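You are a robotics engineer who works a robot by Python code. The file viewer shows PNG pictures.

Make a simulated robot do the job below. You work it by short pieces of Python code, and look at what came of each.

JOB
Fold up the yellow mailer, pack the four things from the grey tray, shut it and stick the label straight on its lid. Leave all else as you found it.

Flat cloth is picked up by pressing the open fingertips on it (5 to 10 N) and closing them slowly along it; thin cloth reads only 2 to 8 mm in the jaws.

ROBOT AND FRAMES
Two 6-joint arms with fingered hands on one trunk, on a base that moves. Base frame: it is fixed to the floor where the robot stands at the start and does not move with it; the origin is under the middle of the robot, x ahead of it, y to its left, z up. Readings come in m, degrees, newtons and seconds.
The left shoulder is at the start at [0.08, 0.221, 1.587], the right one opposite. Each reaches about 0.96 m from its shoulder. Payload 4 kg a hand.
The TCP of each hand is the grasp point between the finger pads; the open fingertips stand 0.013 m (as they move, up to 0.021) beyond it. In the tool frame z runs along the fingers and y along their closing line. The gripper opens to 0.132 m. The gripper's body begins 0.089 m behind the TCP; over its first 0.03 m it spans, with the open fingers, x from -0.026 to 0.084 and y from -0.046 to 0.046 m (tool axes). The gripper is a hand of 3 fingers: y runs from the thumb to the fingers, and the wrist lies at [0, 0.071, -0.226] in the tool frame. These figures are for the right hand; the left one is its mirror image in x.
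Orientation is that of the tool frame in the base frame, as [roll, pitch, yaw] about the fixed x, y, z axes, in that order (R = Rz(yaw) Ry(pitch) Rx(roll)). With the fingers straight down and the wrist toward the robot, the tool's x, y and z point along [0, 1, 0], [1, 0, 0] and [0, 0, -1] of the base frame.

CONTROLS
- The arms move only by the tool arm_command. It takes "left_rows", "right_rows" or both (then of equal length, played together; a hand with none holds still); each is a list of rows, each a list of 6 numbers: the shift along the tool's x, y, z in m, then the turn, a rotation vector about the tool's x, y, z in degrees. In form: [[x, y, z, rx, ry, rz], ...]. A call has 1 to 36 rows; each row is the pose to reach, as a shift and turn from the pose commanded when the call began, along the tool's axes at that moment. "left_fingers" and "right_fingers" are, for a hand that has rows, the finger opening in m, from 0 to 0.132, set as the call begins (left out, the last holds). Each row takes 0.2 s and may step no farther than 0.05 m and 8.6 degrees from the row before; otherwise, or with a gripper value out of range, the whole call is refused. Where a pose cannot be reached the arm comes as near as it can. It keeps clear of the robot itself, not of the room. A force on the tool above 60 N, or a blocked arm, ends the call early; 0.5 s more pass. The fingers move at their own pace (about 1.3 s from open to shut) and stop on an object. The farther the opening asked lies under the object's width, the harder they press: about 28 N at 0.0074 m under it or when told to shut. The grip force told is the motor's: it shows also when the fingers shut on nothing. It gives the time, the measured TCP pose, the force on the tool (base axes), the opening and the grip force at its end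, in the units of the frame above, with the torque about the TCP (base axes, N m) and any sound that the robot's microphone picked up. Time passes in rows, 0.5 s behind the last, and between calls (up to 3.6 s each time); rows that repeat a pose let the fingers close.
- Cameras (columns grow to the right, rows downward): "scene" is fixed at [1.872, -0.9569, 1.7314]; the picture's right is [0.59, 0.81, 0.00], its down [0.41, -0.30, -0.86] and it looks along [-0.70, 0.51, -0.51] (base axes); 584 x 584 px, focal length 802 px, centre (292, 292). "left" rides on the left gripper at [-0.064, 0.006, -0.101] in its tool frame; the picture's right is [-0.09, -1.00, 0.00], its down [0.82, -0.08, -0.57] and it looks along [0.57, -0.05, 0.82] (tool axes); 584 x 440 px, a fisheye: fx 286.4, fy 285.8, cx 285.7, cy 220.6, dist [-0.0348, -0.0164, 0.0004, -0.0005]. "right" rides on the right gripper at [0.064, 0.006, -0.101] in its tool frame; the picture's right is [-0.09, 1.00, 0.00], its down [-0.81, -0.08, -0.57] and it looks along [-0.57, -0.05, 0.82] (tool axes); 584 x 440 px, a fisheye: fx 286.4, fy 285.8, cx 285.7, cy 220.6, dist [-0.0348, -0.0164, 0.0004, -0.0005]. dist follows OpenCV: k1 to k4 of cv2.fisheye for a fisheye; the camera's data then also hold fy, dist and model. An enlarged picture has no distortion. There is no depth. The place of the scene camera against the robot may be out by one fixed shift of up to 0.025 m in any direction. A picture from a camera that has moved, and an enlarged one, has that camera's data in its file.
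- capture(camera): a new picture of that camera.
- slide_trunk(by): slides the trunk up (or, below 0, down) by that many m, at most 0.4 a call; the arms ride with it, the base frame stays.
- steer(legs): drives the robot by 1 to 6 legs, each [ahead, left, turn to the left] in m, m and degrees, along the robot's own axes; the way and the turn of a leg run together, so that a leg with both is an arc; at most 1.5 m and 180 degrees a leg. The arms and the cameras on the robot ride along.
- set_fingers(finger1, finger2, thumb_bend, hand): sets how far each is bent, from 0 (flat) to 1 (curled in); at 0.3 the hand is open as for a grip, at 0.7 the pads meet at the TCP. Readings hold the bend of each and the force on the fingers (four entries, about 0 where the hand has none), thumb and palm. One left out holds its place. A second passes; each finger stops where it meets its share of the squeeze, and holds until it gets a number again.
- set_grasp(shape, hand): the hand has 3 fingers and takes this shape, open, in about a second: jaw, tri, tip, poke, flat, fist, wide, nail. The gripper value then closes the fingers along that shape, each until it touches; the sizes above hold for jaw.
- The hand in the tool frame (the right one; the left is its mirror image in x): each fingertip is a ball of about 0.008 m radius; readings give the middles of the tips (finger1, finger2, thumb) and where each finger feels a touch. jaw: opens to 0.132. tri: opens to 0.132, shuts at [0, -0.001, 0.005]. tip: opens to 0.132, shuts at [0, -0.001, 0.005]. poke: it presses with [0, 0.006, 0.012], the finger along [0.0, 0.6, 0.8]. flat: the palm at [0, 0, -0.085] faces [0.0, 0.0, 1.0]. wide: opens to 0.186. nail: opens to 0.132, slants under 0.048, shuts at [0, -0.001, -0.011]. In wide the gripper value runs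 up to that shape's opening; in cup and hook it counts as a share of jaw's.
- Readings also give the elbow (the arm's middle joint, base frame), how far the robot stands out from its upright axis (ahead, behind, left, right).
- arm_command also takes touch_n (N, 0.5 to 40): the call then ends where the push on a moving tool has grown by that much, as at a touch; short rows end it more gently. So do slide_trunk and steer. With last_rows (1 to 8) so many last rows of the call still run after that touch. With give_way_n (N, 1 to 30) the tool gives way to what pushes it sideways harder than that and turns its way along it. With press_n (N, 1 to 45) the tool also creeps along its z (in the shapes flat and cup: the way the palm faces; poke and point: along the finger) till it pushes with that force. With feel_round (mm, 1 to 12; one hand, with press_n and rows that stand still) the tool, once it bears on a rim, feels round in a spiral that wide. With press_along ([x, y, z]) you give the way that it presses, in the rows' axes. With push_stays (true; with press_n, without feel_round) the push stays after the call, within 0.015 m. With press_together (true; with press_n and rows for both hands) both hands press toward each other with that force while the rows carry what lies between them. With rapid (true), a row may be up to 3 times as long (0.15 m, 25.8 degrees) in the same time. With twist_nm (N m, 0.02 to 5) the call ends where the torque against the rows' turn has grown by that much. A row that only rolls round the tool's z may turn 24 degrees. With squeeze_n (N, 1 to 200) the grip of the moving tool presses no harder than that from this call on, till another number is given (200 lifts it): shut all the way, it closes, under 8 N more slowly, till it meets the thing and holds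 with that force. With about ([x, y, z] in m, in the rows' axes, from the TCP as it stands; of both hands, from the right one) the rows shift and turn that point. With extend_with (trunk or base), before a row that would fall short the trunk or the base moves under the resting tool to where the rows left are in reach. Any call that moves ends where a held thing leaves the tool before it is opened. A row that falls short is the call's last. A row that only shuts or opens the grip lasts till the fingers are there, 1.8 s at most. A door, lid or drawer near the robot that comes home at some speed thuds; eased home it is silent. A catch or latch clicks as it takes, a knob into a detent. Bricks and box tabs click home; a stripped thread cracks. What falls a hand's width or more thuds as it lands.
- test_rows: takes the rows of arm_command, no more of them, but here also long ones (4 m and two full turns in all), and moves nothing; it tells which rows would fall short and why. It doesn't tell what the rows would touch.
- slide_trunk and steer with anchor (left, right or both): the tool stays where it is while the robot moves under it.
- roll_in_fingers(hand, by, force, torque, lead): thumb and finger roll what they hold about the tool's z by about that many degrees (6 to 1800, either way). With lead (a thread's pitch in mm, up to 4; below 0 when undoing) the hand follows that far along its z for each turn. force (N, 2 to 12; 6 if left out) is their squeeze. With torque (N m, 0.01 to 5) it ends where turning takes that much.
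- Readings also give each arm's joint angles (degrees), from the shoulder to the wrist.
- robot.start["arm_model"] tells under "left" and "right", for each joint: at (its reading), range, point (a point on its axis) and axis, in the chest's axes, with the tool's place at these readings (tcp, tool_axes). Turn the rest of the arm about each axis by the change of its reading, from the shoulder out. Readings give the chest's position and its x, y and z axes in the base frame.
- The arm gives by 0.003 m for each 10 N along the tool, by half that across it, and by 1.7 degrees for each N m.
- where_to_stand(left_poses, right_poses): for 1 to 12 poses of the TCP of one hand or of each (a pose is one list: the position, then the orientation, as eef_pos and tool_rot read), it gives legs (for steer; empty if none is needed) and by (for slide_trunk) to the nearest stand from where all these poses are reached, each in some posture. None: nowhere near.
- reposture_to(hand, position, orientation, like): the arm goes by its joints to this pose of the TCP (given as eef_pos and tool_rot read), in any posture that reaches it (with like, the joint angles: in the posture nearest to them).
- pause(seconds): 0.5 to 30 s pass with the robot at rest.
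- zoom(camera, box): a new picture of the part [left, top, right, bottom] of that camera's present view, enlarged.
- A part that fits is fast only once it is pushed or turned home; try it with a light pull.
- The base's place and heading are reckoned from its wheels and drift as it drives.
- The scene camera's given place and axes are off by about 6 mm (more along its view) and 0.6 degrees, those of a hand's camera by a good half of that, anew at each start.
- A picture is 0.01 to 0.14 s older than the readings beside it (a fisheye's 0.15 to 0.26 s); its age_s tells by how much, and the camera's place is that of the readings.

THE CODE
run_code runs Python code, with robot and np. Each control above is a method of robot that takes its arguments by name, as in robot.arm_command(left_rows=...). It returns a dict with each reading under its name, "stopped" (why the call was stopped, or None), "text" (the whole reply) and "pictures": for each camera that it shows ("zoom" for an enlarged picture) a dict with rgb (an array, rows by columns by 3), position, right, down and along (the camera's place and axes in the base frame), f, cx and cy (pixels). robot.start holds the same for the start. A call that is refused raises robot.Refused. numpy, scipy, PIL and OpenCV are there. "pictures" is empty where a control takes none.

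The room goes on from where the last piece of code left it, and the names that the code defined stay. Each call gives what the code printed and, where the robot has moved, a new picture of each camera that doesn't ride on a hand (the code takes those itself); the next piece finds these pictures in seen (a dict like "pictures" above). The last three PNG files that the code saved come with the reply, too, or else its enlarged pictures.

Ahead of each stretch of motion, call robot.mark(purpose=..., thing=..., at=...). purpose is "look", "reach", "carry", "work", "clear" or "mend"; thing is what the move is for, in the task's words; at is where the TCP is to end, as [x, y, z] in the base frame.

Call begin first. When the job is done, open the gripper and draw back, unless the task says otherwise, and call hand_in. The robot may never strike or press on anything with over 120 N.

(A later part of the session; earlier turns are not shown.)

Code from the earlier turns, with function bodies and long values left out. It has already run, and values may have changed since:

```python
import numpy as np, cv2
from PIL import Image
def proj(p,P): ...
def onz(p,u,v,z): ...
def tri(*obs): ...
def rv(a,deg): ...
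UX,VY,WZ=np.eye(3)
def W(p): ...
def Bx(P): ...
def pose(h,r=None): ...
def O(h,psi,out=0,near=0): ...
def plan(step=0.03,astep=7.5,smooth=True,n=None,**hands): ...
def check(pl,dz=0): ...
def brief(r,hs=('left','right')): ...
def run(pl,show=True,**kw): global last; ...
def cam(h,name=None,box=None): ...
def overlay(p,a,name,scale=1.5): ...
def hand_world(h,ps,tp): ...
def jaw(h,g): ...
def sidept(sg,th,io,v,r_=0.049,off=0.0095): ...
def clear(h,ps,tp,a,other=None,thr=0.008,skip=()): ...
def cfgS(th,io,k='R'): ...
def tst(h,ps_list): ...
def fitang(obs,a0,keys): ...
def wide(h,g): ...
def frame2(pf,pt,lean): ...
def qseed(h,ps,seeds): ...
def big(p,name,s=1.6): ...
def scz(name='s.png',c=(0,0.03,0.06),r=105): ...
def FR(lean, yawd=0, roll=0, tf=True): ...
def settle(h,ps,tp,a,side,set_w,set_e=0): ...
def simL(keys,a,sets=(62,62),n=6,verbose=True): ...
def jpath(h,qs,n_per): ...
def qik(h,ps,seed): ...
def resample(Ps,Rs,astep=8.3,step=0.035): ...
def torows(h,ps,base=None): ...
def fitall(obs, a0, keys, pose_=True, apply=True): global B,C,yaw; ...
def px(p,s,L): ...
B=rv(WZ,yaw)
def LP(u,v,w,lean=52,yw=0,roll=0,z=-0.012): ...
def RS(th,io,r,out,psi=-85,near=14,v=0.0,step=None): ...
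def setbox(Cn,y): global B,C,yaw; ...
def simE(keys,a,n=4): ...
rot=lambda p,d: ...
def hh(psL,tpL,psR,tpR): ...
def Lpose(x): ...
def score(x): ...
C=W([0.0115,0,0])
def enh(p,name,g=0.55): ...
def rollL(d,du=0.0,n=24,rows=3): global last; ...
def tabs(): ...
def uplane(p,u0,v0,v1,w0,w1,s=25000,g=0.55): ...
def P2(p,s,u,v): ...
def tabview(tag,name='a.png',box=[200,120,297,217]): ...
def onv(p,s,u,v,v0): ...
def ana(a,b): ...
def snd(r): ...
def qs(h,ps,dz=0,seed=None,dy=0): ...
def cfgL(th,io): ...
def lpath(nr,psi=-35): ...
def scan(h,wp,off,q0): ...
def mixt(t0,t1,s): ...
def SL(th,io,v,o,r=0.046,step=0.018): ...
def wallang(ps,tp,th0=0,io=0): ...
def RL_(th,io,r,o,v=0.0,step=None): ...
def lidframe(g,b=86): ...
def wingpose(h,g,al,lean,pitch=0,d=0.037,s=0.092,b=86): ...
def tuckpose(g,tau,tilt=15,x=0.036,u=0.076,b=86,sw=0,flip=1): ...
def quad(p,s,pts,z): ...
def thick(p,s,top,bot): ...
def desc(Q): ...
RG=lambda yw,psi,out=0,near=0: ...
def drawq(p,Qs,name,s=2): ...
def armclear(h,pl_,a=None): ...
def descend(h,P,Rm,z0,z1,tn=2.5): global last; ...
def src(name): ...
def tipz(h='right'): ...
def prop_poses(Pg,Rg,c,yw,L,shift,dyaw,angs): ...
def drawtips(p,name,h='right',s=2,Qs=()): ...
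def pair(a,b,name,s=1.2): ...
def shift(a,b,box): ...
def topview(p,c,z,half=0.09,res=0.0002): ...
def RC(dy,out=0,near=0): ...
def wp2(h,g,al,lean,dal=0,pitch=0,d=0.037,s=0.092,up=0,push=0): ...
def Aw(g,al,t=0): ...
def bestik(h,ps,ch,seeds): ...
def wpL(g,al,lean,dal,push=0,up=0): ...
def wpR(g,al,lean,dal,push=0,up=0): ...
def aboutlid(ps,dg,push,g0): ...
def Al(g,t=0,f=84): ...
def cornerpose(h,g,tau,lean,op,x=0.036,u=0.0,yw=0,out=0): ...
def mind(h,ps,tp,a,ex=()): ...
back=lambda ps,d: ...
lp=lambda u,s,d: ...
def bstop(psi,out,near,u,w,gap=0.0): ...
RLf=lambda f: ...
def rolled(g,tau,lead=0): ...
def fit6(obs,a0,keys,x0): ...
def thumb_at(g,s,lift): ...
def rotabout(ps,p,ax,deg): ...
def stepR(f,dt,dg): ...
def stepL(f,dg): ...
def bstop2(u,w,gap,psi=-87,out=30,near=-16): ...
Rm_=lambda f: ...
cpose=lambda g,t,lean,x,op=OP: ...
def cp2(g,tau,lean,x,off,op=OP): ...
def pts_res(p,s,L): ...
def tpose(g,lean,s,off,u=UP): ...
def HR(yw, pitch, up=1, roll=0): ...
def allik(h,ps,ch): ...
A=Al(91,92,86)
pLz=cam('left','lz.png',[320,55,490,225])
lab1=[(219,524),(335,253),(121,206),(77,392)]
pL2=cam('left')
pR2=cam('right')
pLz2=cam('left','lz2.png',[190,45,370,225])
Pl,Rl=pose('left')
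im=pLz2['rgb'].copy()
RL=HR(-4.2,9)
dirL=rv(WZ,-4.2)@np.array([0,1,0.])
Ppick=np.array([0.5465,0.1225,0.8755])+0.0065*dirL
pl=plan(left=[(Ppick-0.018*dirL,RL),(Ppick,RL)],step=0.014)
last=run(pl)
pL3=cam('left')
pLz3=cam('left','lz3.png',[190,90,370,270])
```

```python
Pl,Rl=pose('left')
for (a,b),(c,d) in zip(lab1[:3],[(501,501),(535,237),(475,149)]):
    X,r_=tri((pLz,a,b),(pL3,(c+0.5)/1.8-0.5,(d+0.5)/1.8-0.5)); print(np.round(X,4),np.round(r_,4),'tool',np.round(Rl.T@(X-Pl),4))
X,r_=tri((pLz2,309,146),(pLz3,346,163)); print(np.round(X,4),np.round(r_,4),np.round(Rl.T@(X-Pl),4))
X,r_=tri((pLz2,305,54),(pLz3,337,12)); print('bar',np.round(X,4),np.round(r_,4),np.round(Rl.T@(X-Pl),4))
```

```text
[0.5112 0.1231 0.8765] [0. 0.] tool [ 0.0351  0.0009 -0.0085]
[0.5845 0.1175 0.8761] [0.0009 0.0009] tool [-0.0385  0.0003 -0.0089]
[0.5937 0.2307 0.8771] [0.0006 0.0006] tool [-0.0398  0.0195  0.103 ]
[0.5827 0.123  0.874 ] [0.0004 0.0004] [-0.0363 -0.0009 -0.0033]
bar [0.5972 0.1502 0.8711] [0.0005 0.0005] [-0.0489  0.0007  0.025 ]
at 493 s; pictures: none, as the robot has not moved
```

```python
robot.mark(purpose='reach',thing='label',at=[float(x) for x in Ppick])
last=robot.arm_command(left_rows=[[0,0,0,0,0,0]],left_fingers=0.0,squeeze_n=12)
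brief(last,['left']); tipz('left'); print(last['left_finger_force'],last['left_ft_torque'],last['left_fingertips'])
pL4=cam('left'); big(pL4,'l.png',1.8)
```

```text
left tcp [-0.2467  0.388   0.0707] F [-0.0509  0.7053  1.4   ] w 0.0 ff [3.9, 5.4, 0.0, 0.0, 1.0, 0.1]
t 495.3 stopped None ["left joints allow a turn about the tool's z of: [110.0, -50.0]"]
tcp [0.5468 0.1293 0.8744] tipz [np.float64(0.88), np.float64(0.8799), np.float64(0.866)] y [ 0.0064  0.0065 -0.008 ] w 0.0 ff [3.9, 5.4, 0.0, 0.0, 1.0, 0.1]
touch rel (mm) [array([ 1.4, -5.3,  2.1]), array([-1. , -6.2,  1.2]), array([ 0.6,  7.9, -1.5])]
11.8 [0.09, 0.02, 0.01] [[-0.0121, 0.0064, 0.0049], [0.012, 0.0065, 0.0058], [-0.0003, -0.008, 0.0034]]
at 495 s; pictures: scene, l.png
```

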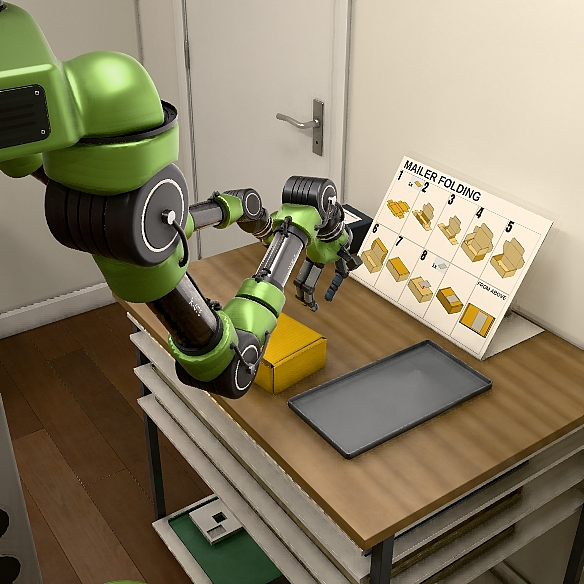

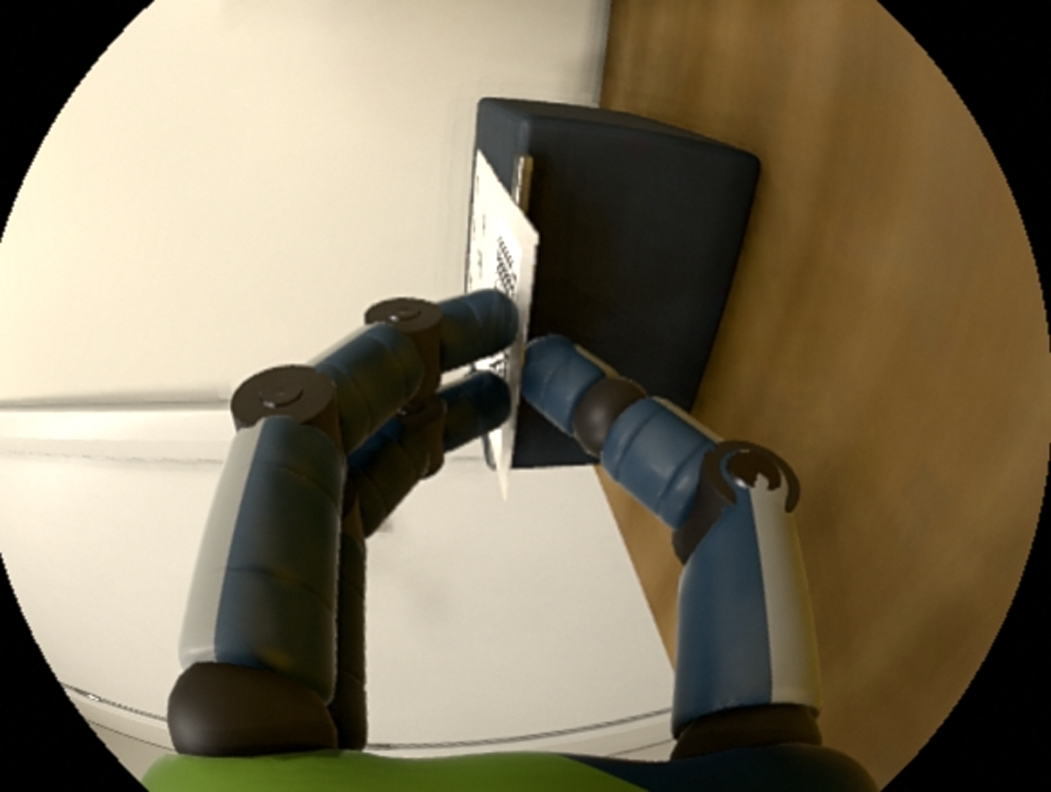

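```python
Pl,Rl=pose('left')
tgt=Pl+[0,0,0.04]-0.012*dirL
pl=plan(left=[(Pl+[0,0,0.012]-0.001*dirL,Rl),(tgt,Rl)],step=0.007)
robot.mark(purpose='carry',thing='label',at=[float(x) for x in tgt])
last=run(pl,touch_n=8); tipz('left'); print(last['left_finger_force'],last['left_ft_torque'])
pL5=cam('left'); big(pL5,'l.png',1.8)
```

```text
left tcp [-0.2494  0.3756  0.111 ] F [ 0.014   0.1995 -0.4   ] w 0.0 ff [5.1, 5.0, 0.0, 0.0, 9.8, 0.0]
t 497.4 stopped None ["left joints allow a turn about the tool's z of: [130.0, -100.0]"]
tcp [0.545  0.1168 0.9147] tipz [np.float64(0.9195), np.float64(0.9184), np.float64(0.9064)] y [ 0.0057  0.0046 -0.0078] w 0.0 ff [5.1, 5.0, 0.0, 0.0, 9.8, 0.0]
touch rel (mm) [array([ 0.6, -5.7, -1.5]), array([-0.1, -4.2,  0. ]), array([ 0.3,  8.4, -1.1])]
11.6 [-0.01, -0.01, 0.0]
at 497 s; pictures: scene, l.png
```

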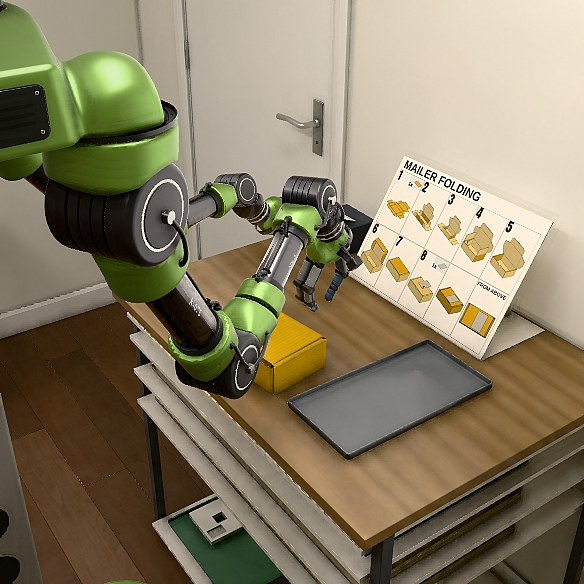

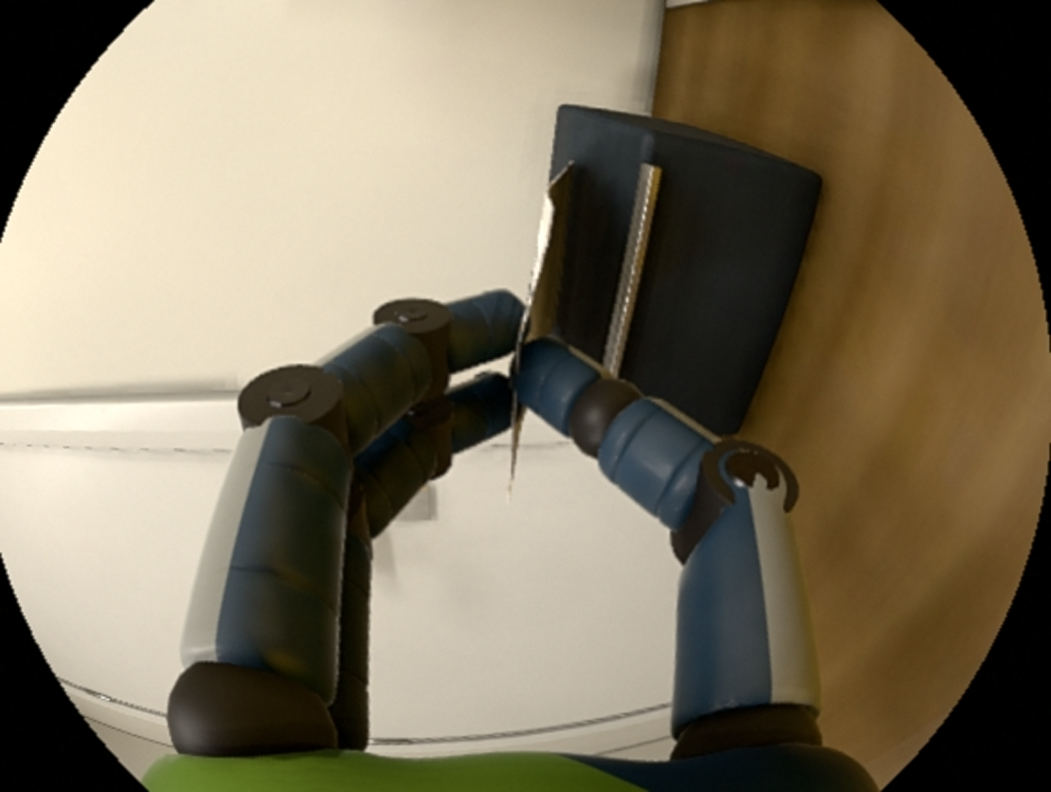

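```python
pLz5=cam('left','lz5.png',[240,70,380,210])
uv=proj(cam('scene'),[0.55,0.18,0.89]); u,v=int(uv[0]),int(uv[1])
pz5=cam('scene','z.png',[u-50,v-50,u+50,v+50])
pRz5=cam('right','rz.png',[40,290,190,440])
```

```text
at 497 s; pictures: lz5.png, z.png, rz.png
```

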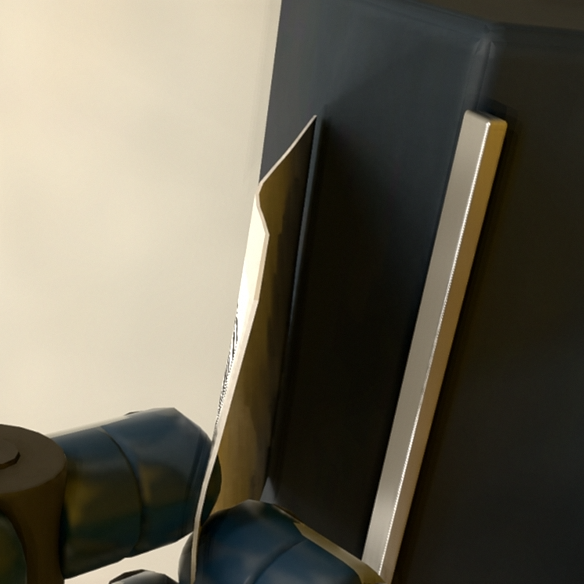

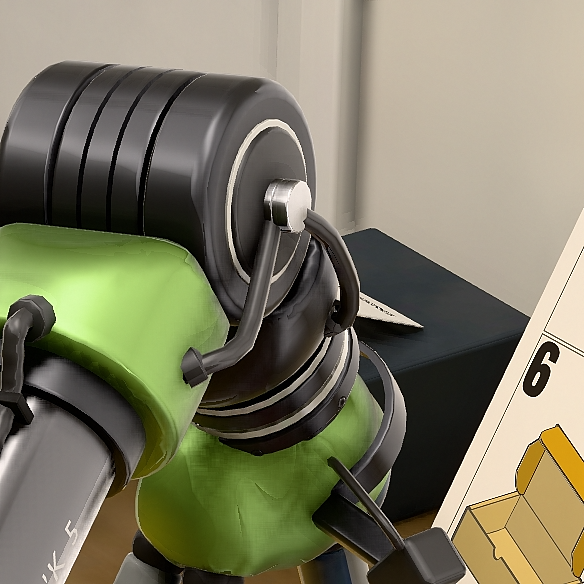

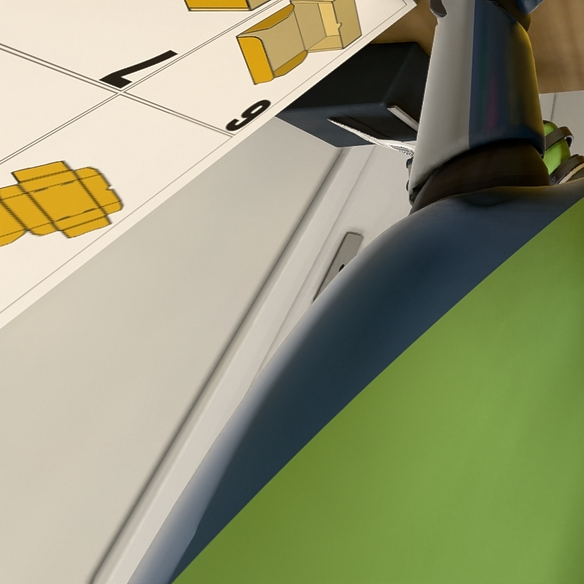

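```python
Pl,Rl=pose('left')
mid=np.array([0.70,-0.225,0.985])
pl=plan(left=[(Pl+[0,0,0.035]-0.025*dirL,Rl),(np.array([0.575,-0.04,0.985]),HR(-1,10)),(mid,HR(4,12))],step=0.03)
check(pl)
robot.mark(purpose='carry',thing='label',at=[float(x) for x in mid])
last=run(pl); tipz('left')
pL6=cam('left'); big(pL6,'l.png',1.8)
pR6=cam('right'); big(pR6,'r.png',1.8)
```

```text
left rows 14 err 0.0 min margin (10, array([ -6., -22.,   0., 137.,  -7., -77.,  10.])) end [ -6. -22.   0. 137.  -7. -77.  10.]
every row is in reach
left fingertips at the last pose, as now bent (base frame): [[0.713, -0.218, 0.989], [0.689, -0.22, 0.988], [0.702, -0.223, 0.977]]
left tcp [-0.1181  0.0242  0.1814] F [ 0.0858 -0.2065  0.4   ] w 0.0 ff [5.0, 5.0, 0.0, 0.1, 9.1, 0.1]
t 500.9 stopped None ["left joints allow a turn about the tool's z of: [180.0, -80.0]"]
tcp [ 0.7005 -0.2246  0.9851] tipz [np.float64(0.9895), np.float64(0.9887), np.float64(0.9767)] y [ 0.0057  0.0046 -0.0078] w 0.0 ff [5.0, 5.0, 0.0, 0.1, 9.1, 0.1]
touch rel (mm) [array([ 0.7, -5.6, -1.8]), array([-0.4, -5.1, -0.4]), array([-0.2,  7.2,  0.9])]
at 501 s; pictures: scene, l.png, r.png
```

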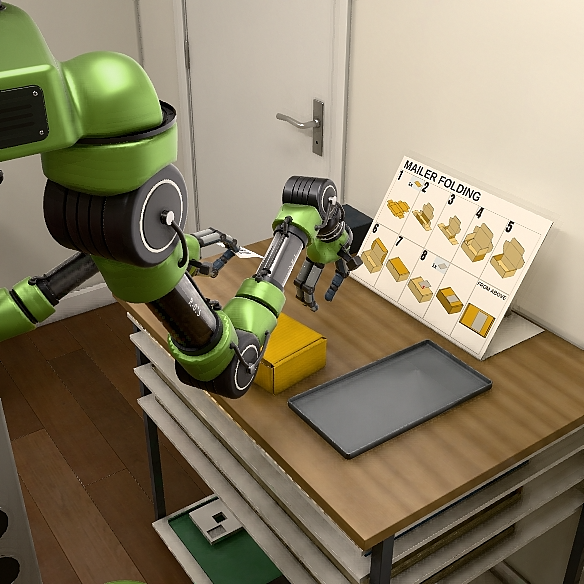

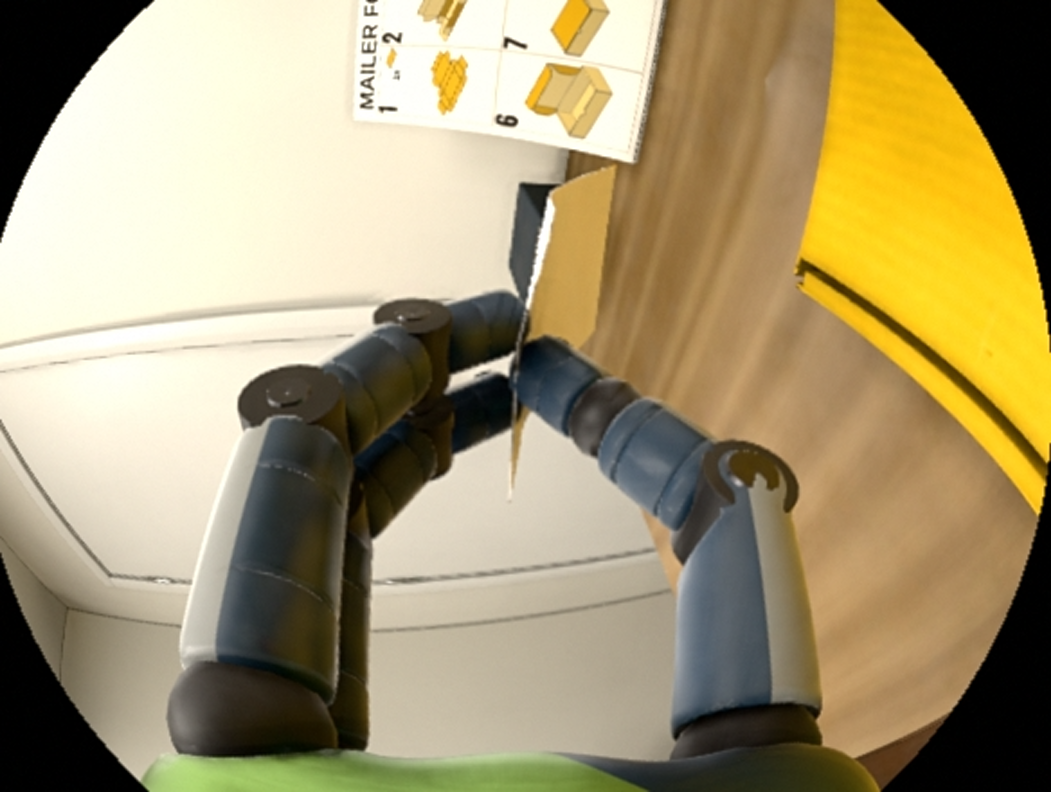

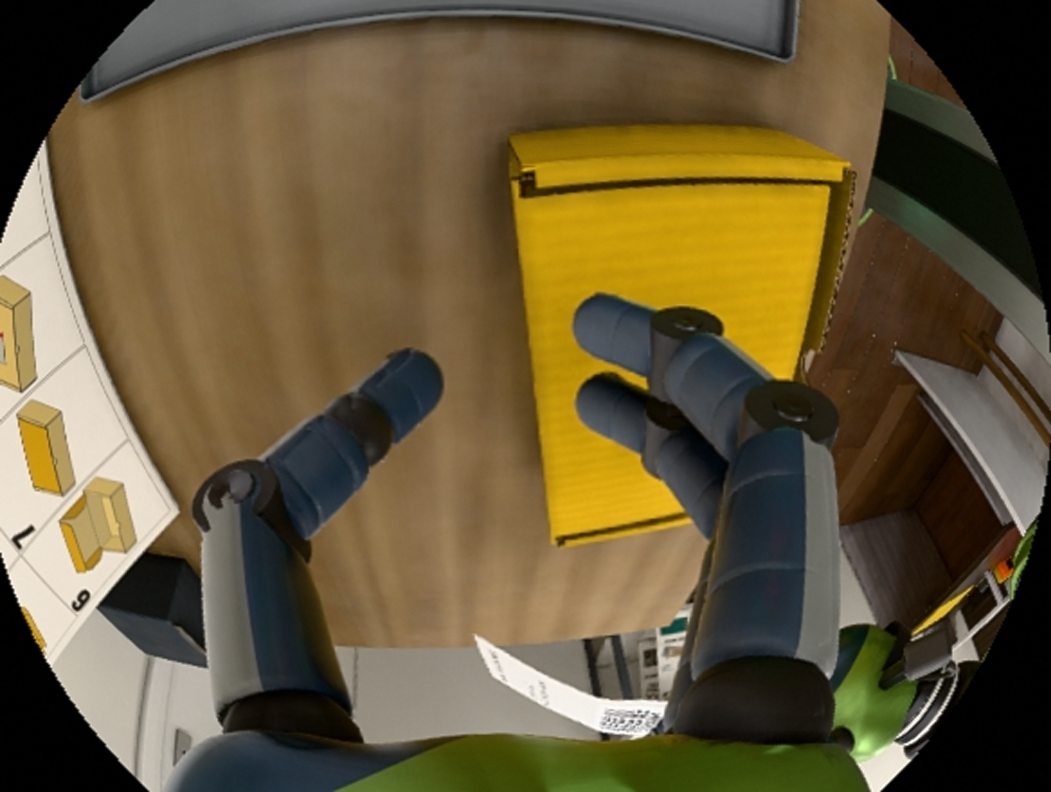

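```python
pLz6=cam('left','lz6.png',[220,75,430,285])
pRz6=cam('right','rz6.png',[250,315,375,440])
uv=proj(cam('scene'),[0.70,-0.18,0.97]); u,v=int(uv[0]),int(uv[1])
pz6=cam('scene','z.png',[u-49,v-49,u+49,v+49])
```

```text
at 501 s; pictures: lz6.png, rz6.png, z.png
```

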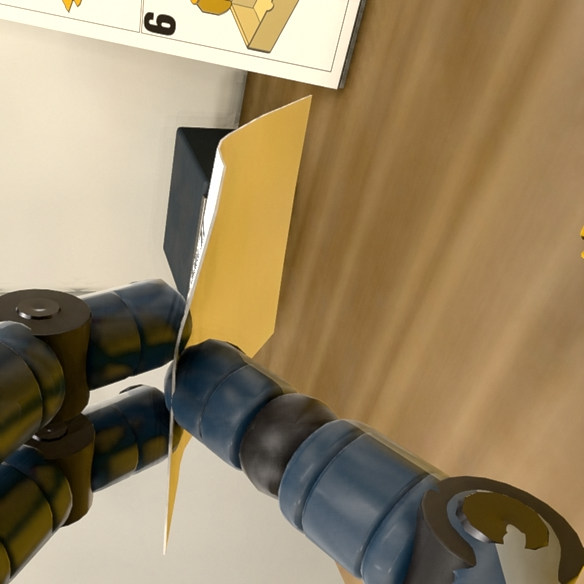

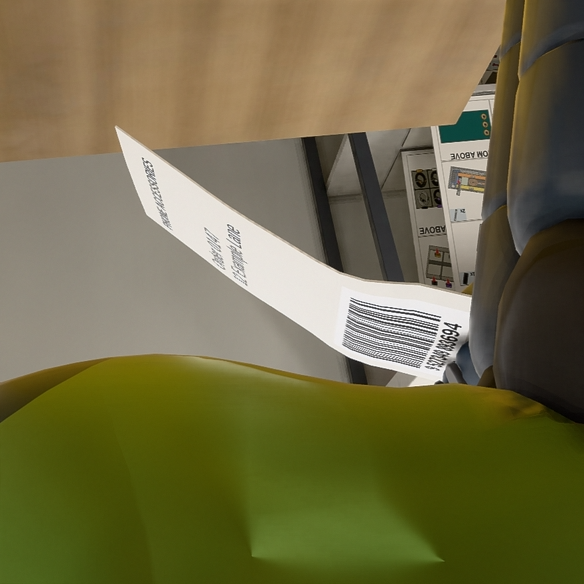

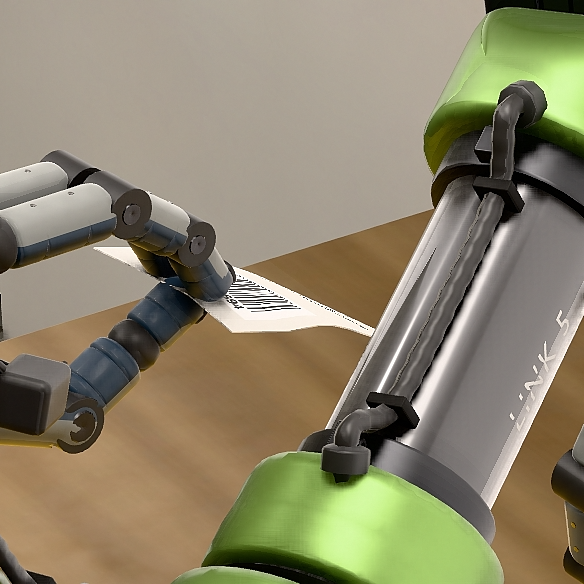

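```python
Pl,Rl=pose('left')
FR,r1=tri((pLz6,311,95),(pRz6,115,125)); FL,r2=tri((pLz6,274,334),(pRz6,147,213))
for X,r_ in((FR,r1),(FL,r2)): print(np.round(X,4),np.round(r_,4),'tool',np.round(Rl.T@(X-Pl),4),'boxrel',np.round(B.T@(X-Pl),4))
print('width',np.linalg.norm(FR-FL),'yaw',np.degrees(np.arctan2(*(FR-FL)[[1,0]])))
NR,r1=tri((pLz6,224,168),(pz6,232,333)); NL,r2=tri((pLz6,165,554),(pz6,93,249))
for X,r_ in((NR,r1),(NL,r2)): print(np.round(X,4),np.round(r_,4),'tool',np.round(Rl.T@(X-Pl),4))
print(np.linalg.norm(NR-NL))
print(proj(pz6,Pl+Rl@np.array(last['left_fingertips'][0])),proj(pz6,Pl+Rl@np.array(last['left_fingertips'][2])))
```

```text
[ 0.7314 -0.1317  0.93  ] [0.002 0.002] tool [-0.0374 -0.0353  0.0999] boxrel [ 0.0373  0.0905 -0.0551]
[ 0.6546 -0.1367  0.927 ] [0.0019 0.0019] tool [ 0.0396 -0.0388  0.1007] boxrel [-0.0397  0.0909 -0.0581]
width 0.07702202661129327 yaw 3.729813014575435
[ 0.7432 -0.2344  0.9867] [0.0034 0.0034] tool [-0.0419 -0.0008 -0.0128]
[ 0.6527 -0.2284  0.9824] [0.001 0.001] tool [ 0.048  -0.0031  0.    ]
0.09084297423072885
[221.0486 286.0138] [190.3149 311.621 ]
at 501 s; pictures: none, as the robot has not moved
```

```python
Rh=HR(4.2,15)
hov=W([0.021,-0.0245,0.133])
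pl=plan(left=[(W([-0.06,-0.012,0.158]),HR(4.1,13.5)),(W([-0.01,-0.023,0.138]),Rh),(hov,Rh)],step=0.02)
check(pl)
Pr,Rr=pose('right')
for a_ in pl['left']:
    print(np.round(Bx(a_[0]),3),clear('left',a_,last['left_fingertips'],A,other=('right',(Pr,Rr),last['right_fingertips']),thr=0.03),end=' | ')
    pts=np.array([Bx(a_[0])+[uu,s_*0.09,-0.058*s_**1.6] for uu in (0,0.038) for s_ in np.linspace(0,1,8)])
    nm,X,R_=hand_world('right',(Pr,Rr),last['right_fingertips']); print('label-right',round((np.linalg.norm(pts[:,None]-X[None],axis=-1)-R_[None]).min(),3))
print(armclear('left',pl['left'],A))
```

```text
left rows 8 err 0.0 min margin (10, array([-10., -24.,   0., 137., -10., -76.,  15.])) end [-41. -19.   0. 128. -25. -84.  44.]
every row is in reach
left fingertips at the last pose, as now bent (base frame): [[0.856, -0.256, 0.941], [0.832, -0.258, 0.94], [0.844, -0.262, 0.929]]
[-0.103  0.012  0.175]  | label-right 0.121
[-0.087  0.001  0.169]  | label-right 0.104
[-0.071 -0.008  0.162]  | label-right 0.088
[-0.054 -0.014  0.155]  | label-right 0.072
[-0.036 -0.019  0.147]  | label-right 0.057
[-0.018 -0.022  0.14 ]  | label-right 0.044
[ 0.001 -0.024  0.136] thp/f:28 | label-right 0.034
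[ 0.021 -0.024  0.133] thp/f:26 thp/t:30 | label-right 0.029
[210, 211, 211, 210, 207, 204, 201, 200]
at 501 s; pictures: scene
```

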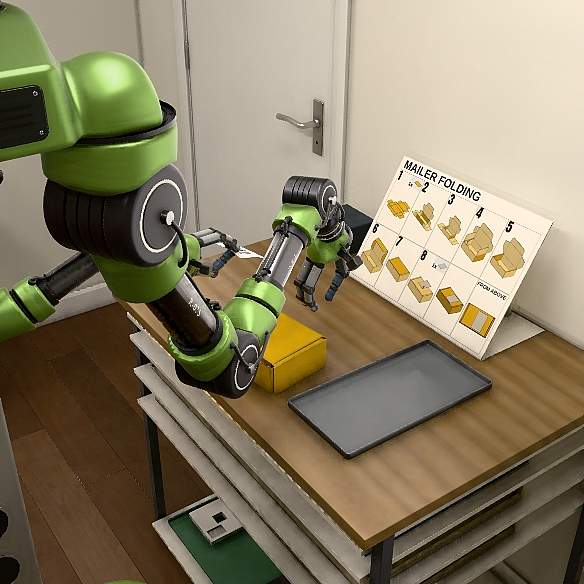

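```python
robot.mark(purpose='carry',thing='label',at=[float(x) for x in hov])
last=run(pl)
pL7=cam('left'); overlay(pL7,A,'l.png',1.8)
pR7=cam('right'); overlay(pR7,A,'r.png',1.8)
pz7=scz('b.png',c=(0.02,0,0.08),r=60)
```

```text
left tcp [ 0.0234 -0.0237  0.1324] F [ 0.6055  0.0579 -0.2   ] w 0.0 ff [4.9, 4.9, 0.0, 0.1, 9.0, 0.0]
t 503.7 stopped None ["left joints allow a turn about the tool's z of: [250.0, -100.0]"]
at 504 s; pictures: scene, l.png, r.png, b.png
```

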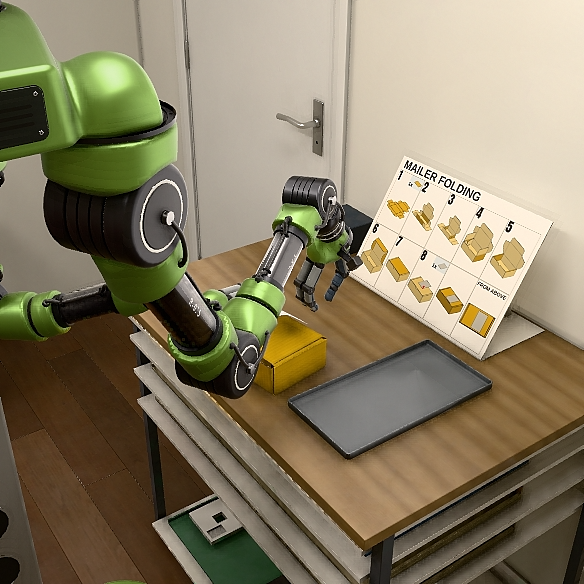

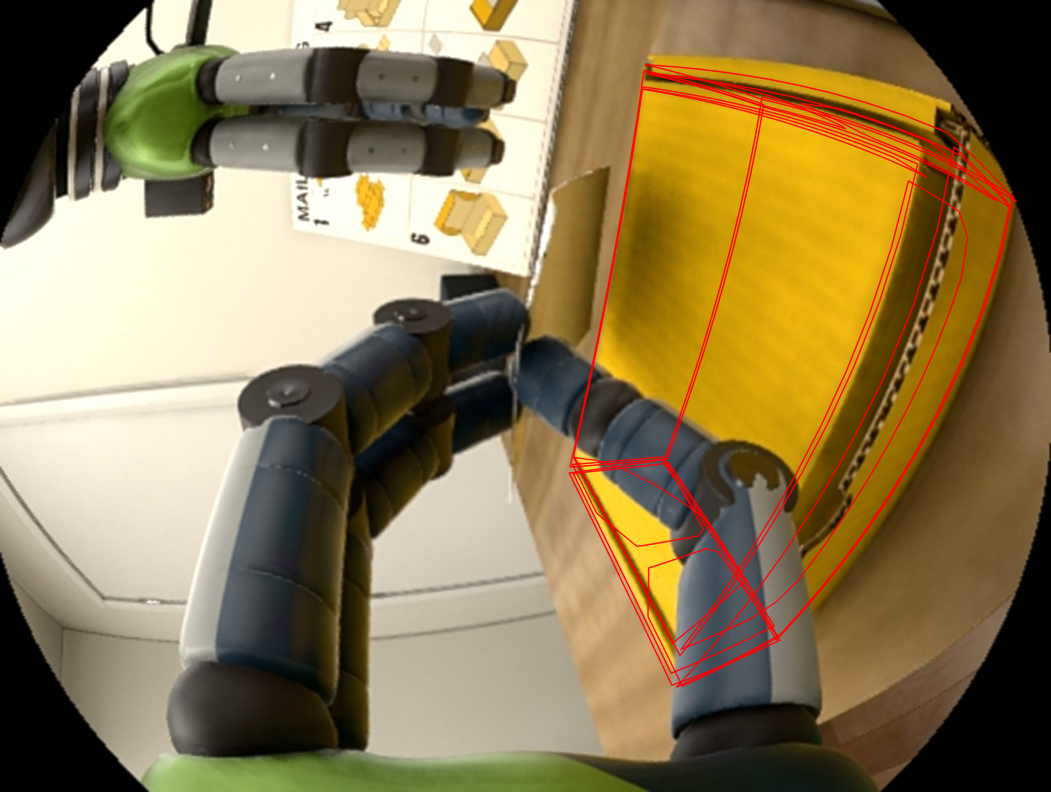

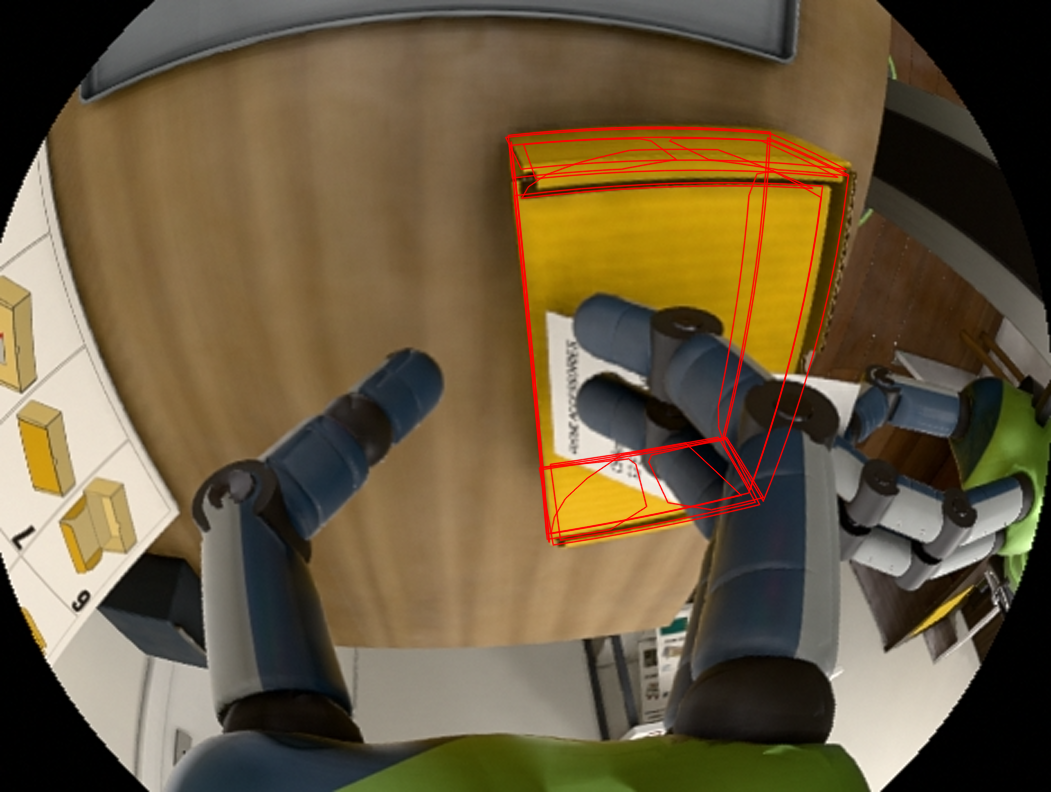

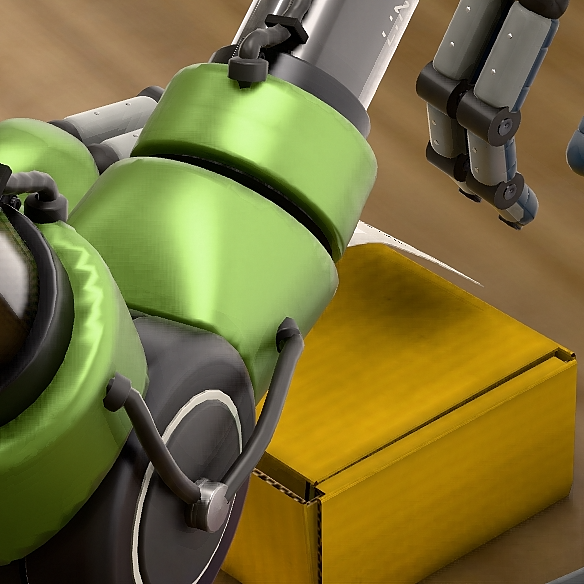

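```python
pRa=cam('right','ra.png',[260,80,490,310])
pLa=cam('left','la.png',[260,25,510,275])
pLb=cam('left','lb.png',[330,20,560,250])
```

```text
at 504 s; pictures: ra.png, la.png, lb.png
```

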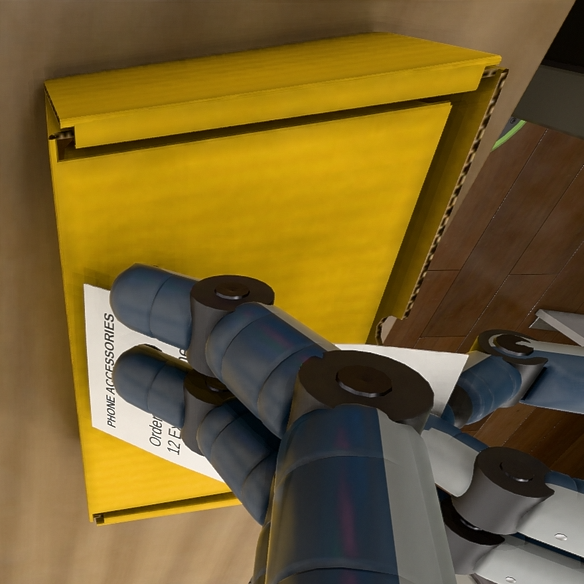

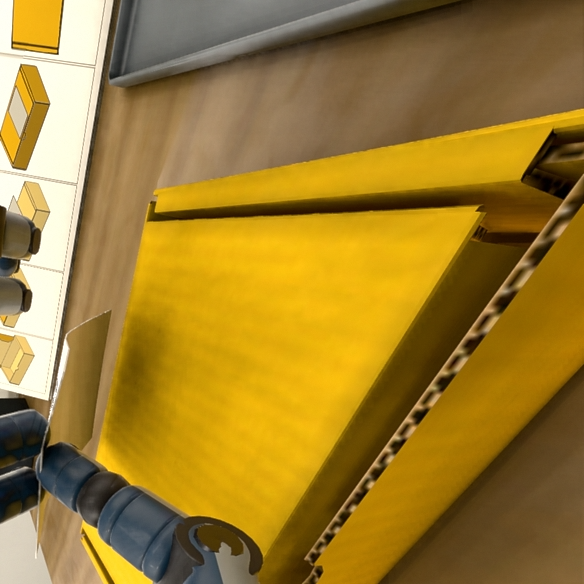

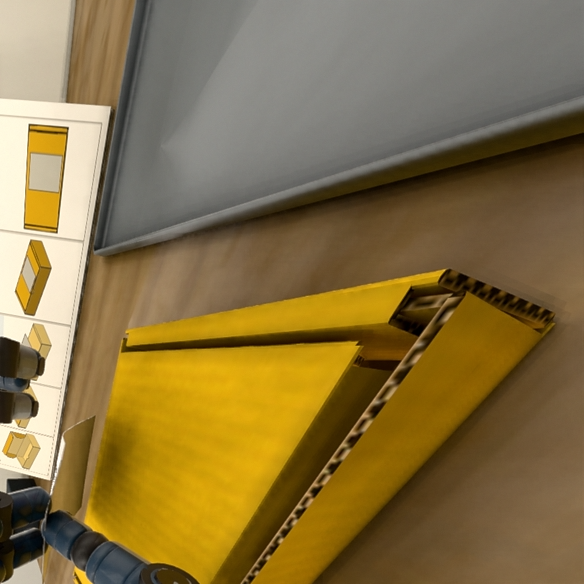

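```python
obs={'labFR':((84,284),(112,310)),'labFL':((92,427),(93,437)),'lidBR':((57,162),(146,222)),'lidFR':((451,101),(486,207)),'lidBL':((88,514),(83,527)),'labNR':((470,355),(68,352))}
G={}
for k,(a_,b_) in obs.items():
    X,r_=tri((pRa,*a_),(pLa,*b_)); G[k]=Bx(X); print(k,np.round(Bx(X),4),np.round(r_,4))
for k in ('lidBR','lidFR','lidBL'):
    print(k,np.round(Bx(onz(pRa,*obs[k][0],C[2]+0.063)),4),np.round(Bx(onz(pLa,*obs[k][1],C[2]+0.063)),4))
d=G['labFR']-G['labFL']; print('label edge',np.degrees(np.arctan2(d[1],d[0])),np.linalg.norm(d),(G['labFR']+G['labFL'])/2)
d=G['lidBR']-G['lidBL']; print('lid edge',np.degrees(np.arctan2(d[1],d[0])),np.linalg.norm(d),(G['lidBR']+G['lidBL'])/2)
d=G['lidBR']-G['lidFR']; print('lid side',np.degrees(np.arctan2(-d[0],d[1])),np.linalg.norm(d))
```

```text
labFR [0.0595 0.0645 0.0745] [0.0026 0.0026]
labFL [-0.0166  0.0649  0.0709] [0.0034 0.0034]
lidBR [0.0984 0.0692 0.0627] [0.0021 0.0021]
lidFR [ 0.1009 -0.0615  0.0622] [0.002 0.002]
lidBL [-0.1008  0.0693  0.0602] [0.0025 0.0025]
labNR [ 0.061  -0.0297  0.1344] [0.0052 0.0052]
lidBR [0.0963 0.0696 0.063 ] [0.1003 0.0671 0.063 ]
lidFR [ 0.0992 -0.0604  0.063 ] [ 0.1027 -0.0626  0.063 ]
lidBL [-0.1012  0.0692  0.063 ] [-0.0909  0.0608  0.063 ]
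label edge -0.31607527060780716 0.07616401204099603 [0.0215 0.0647 0.0727]
lid edge -0.023730350299947568 0.1992394825754644 [-0.0012  0.0692  0.0614]
lid side 1.093657113507576 0.13072888410375338
at 504 s; pictures: none, as the robot has not moved
```

```python
Pl,Rl=pose('left'); b0=Bx(Pl)
E=np.array([b0[0]-0.0025,0.0647-0.003,0.0620])   # where the far edge is to lie (with the pinch's u)
def lp(hh_,pitch,ch=0.1026):
    Rm=HR(4.3,pitch); return (W(E+[0,-np.sqrt(ch**2-hh_**2),hh_])-Rm@np.array([0,-0.001,0.0045]),Rm)
t0=(W(b0+[-0.0025,-0.003,-0.006]),HR(4.3,15))
wl=[t0,lp(0.058,15.5,0.1022),lp(0.049,21,0.1022),lp(0.040,26.5,0.1022),lp(0.031,32,0.1022)]
for a_ in wl: print(np.round(Bx(a_[0]),4),clear('left',a_,last['left_fingertips'],A,thr=0.02))
pl=plan(left=wl,step=0.006,astep=3); check(pl)
```

```text
[ 0.0209 -0.0267  0.1264] thp/f:19
[ 0.0209 -0.0265  0.1222] thp/f:15
[ 0.0209 -0.0318  0.1135] thp/f:12 thd/f:19
[ 0.0209 -0.0359  0.1049] thp/f:12 thd/f:13 thd/t:19 thd/l:19
[ 0.0209 -0.039   0.0962] thd/f:8 thp/f:12 thd/t:14 thd/l:15
left rows 8 err 0.0 min margin (16, array([-36., -15.,   0., 127., -12., -99.,  39.])) end [-36. -15.   0. 127. -12. -99.  39.]
every row is in reach
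left fingertips at the last pose, as now bent (base frame): [[0.854, -0.27, 0.903], [0.83, -0.273, 0.902], [0.843, -0.28, 0.893]]
at 504 s; pictures: scene
```

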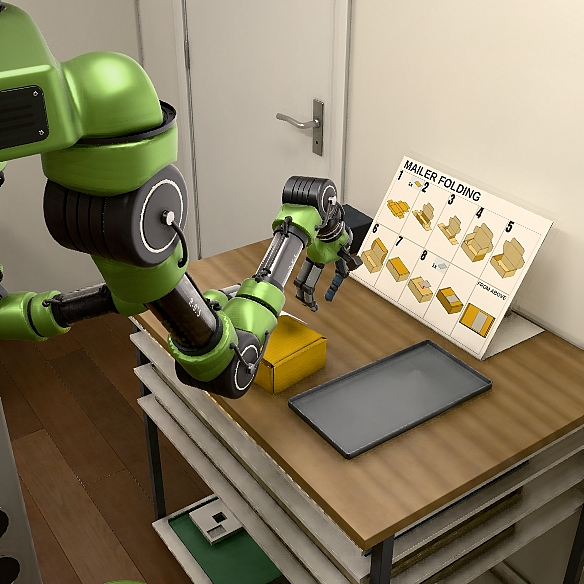

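```python
robot.mark(purpose='carry',thing='label',at=[float(x) for x in wl[-1][0]])
last=run(pl)
pRa=cam('right','ra.png',[260,80,490,310])
pLa=cam('left','la.png',[220,25,470,275])
pz8=scz('b.png',c=(0.02,0,0.08),r=60)
```

```text
left tcp [ 0.0202 -0.0406  0.0958] F [ 0.8908 -0.1625  0.3   ] w 0.0 ff [5.1, 5.0, 0.0, 0.0, 9.1, 0.0]
t 505.7 stopped None ["left joints allow a turn about the tool's z of: [220.0, -110.0]"]
at 506 s; pictures: scene, ra.png, la.png, b.png
```

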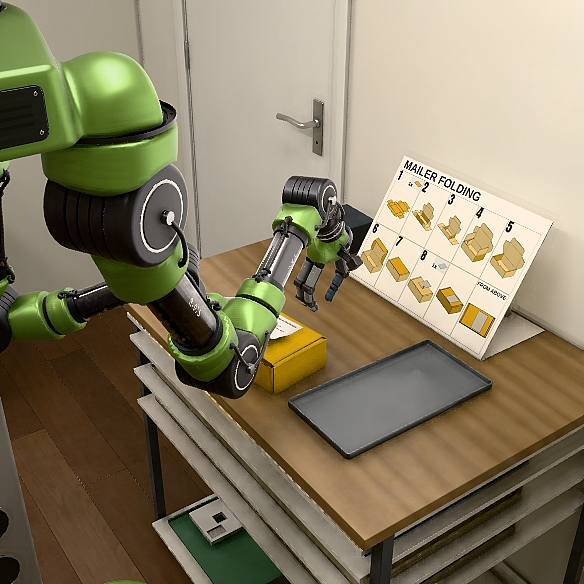

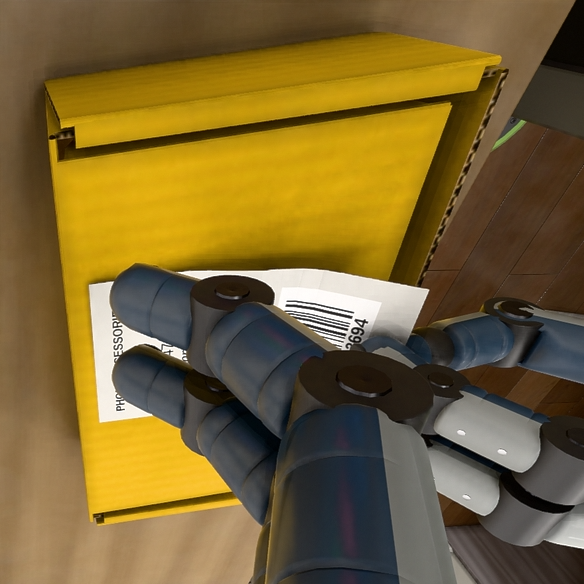

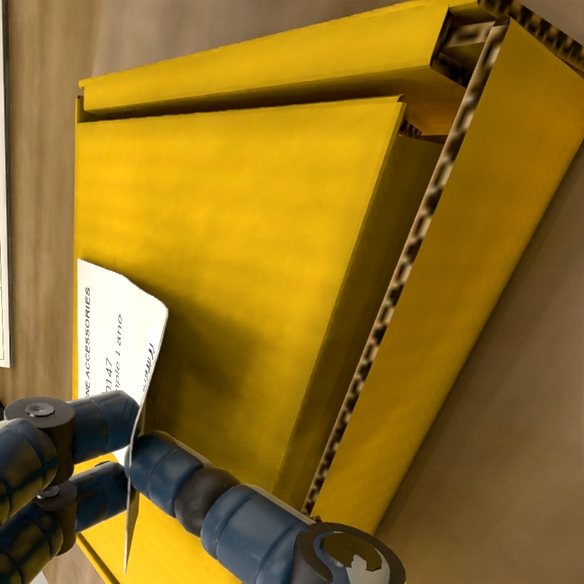

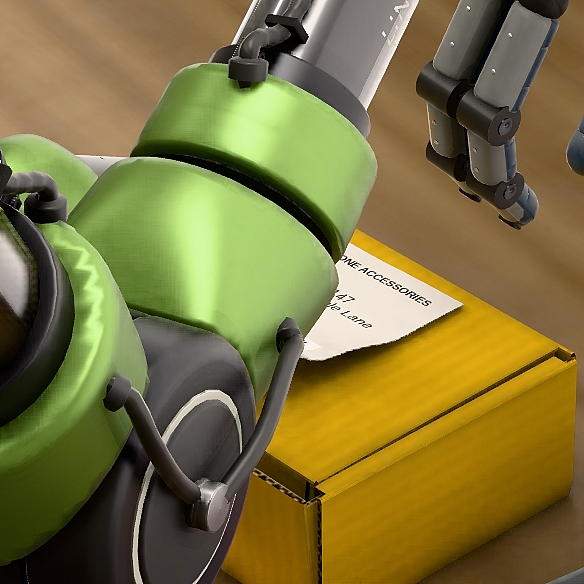

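```python
zl=C[2]+0.063
Pts={k:Bx(onz(pRa,*v,zl)) for k,v in {'labFR':(89,284),'labFL':(99,422),'lidBR':(57,162),'lidFR':(451,101),'lidBL':(88,514),'back1':(66,284),'back2':(79,422),'lidF':(392,282)}.items()}
for k,v in Pts.items(): print(k,np.round(v,4))
d=Pts['labFR']-Pts['labFL']; print('label edge',np.degrees(np.arctan2(d[1],d[0])),np.linalg.norm(d),(Pts['labFR']+Pts['labFL'])/2)
X,r_=tri((pRa,428,288),(pLa,168,308)); print('NR',Bx(X),r_)
X,r_=tri((pRa,89,284),(pLa,79,259)); print('FR',Bx(X),r_)
S={k:Bx(onz(pz8,*v,zl)) for k,v in {'labFR':(464,304),'labF':(345,253),'lidBR':(549,350),'lidB':(360,229),'lidFR':(315,485)}.items()}
for k,v in S.items(): print(k,np.round(v,4))
im,f_=topview(pRa,W([0.0,0.005,0]),zl,half=0.12,res=0.0003); Image.fromarray(im).save('t.png')
```

```text
labFR [0.0493 0.0615 0.063 ]
labFL [-0.0273  0.0603  0.063 ]
lidBR [0.0963 0.0697 0.063 ]
lidFR [ 0.0992 -0.0602  0.063 ]
lidBL [-0.1012  0.0693  0.063 ]
back1 [0.0507 0.0703 0.063 ]
back2 [-0.0254  0.0699  0.063 ]
lidF [ 0.0309 -0.0637  0.063 ]
label edge 0.8799479524686034 0.07656328226269123 [0.011  0.0609 0.063 ]
NR [ 0.0587 -0.0453  0.0979] [np.float64(0.006084870538661074), np.float64(0.006084870538661116)]
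FR [0.0525 0.0614 0.0631] [np.float64(0.0027304435967922475), np.float64(0.0027304435967921243)]
labFR [0.0508 0.064  0.063 ]
labF [-0.0102  0.0537  0.063 ]
lidBR [0.0979 0.0663 0.063 ]
lidB [-0.02    0.0709  0.063 ]
lidFR [ 0.1044 -0.0635  0.063 ]
at 506 s; pictures: t.png
```

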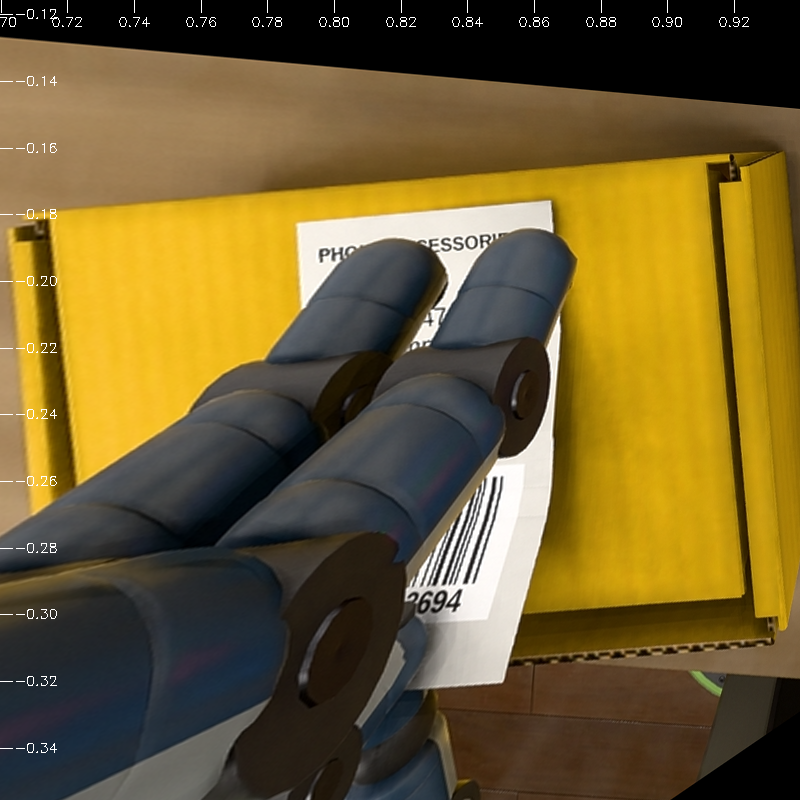

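```python
print(Bx(onz(pLa,79,259,zl)),Bx(onz(pLa,77,122,zl)),Bx(onz(pLa,402,95,zl)))
Rp=O('right',0,0,-3)
pin=np.array([0.0135,0.044,0.083])
wr=[(W([0.04,0.062,0.118]),O('right',0,2,-4)),(W(pin+[0.003,0.002,0.013]),Rp),(W(pin),Rp)]
pl=plan(right=wr,step=0.02); check(pl)
Pl,Rl=pose('left')
for a_ in pl['right']: print(np.round(Bx(a_[0]),3),clear('right',a_,jaw('right',0.004),A,other=('left',(Pl,Rl),last['left_fingertips']),thr=0.015))
```

```text
[0.0553 0.0587 0.063 ] [0.1004 0.0631 0.063 ] [ 0.1028 -0.0634  0.063 ]
right rows 5 err 0.0 min margin (15, array([ -30.,   24.,    0.,   95.,  -11.,  -85., -157.])) end [ -38.   21.    0.   91.  -19.  -80. -150.]
every row is in reach
right fingertips at the last pose, as now bent (base frame): [[0.845, -0.219, 0.884], [0.821, -0.22, 0.884], [0.829, -0.17, 0.882]]
[0.059 0.074 0.127] 
[0.045 0.065 0.12 ] 
[0.031 0.056 0.112] 
[0.018 0.047 0.1  ] 
[0.014 0.044 0.083] thT/l:9 f1T/l:10 f2T/l:10 thT/b:14 f1p/OTHER f1d:26
at 506 s; pictures: scene
```

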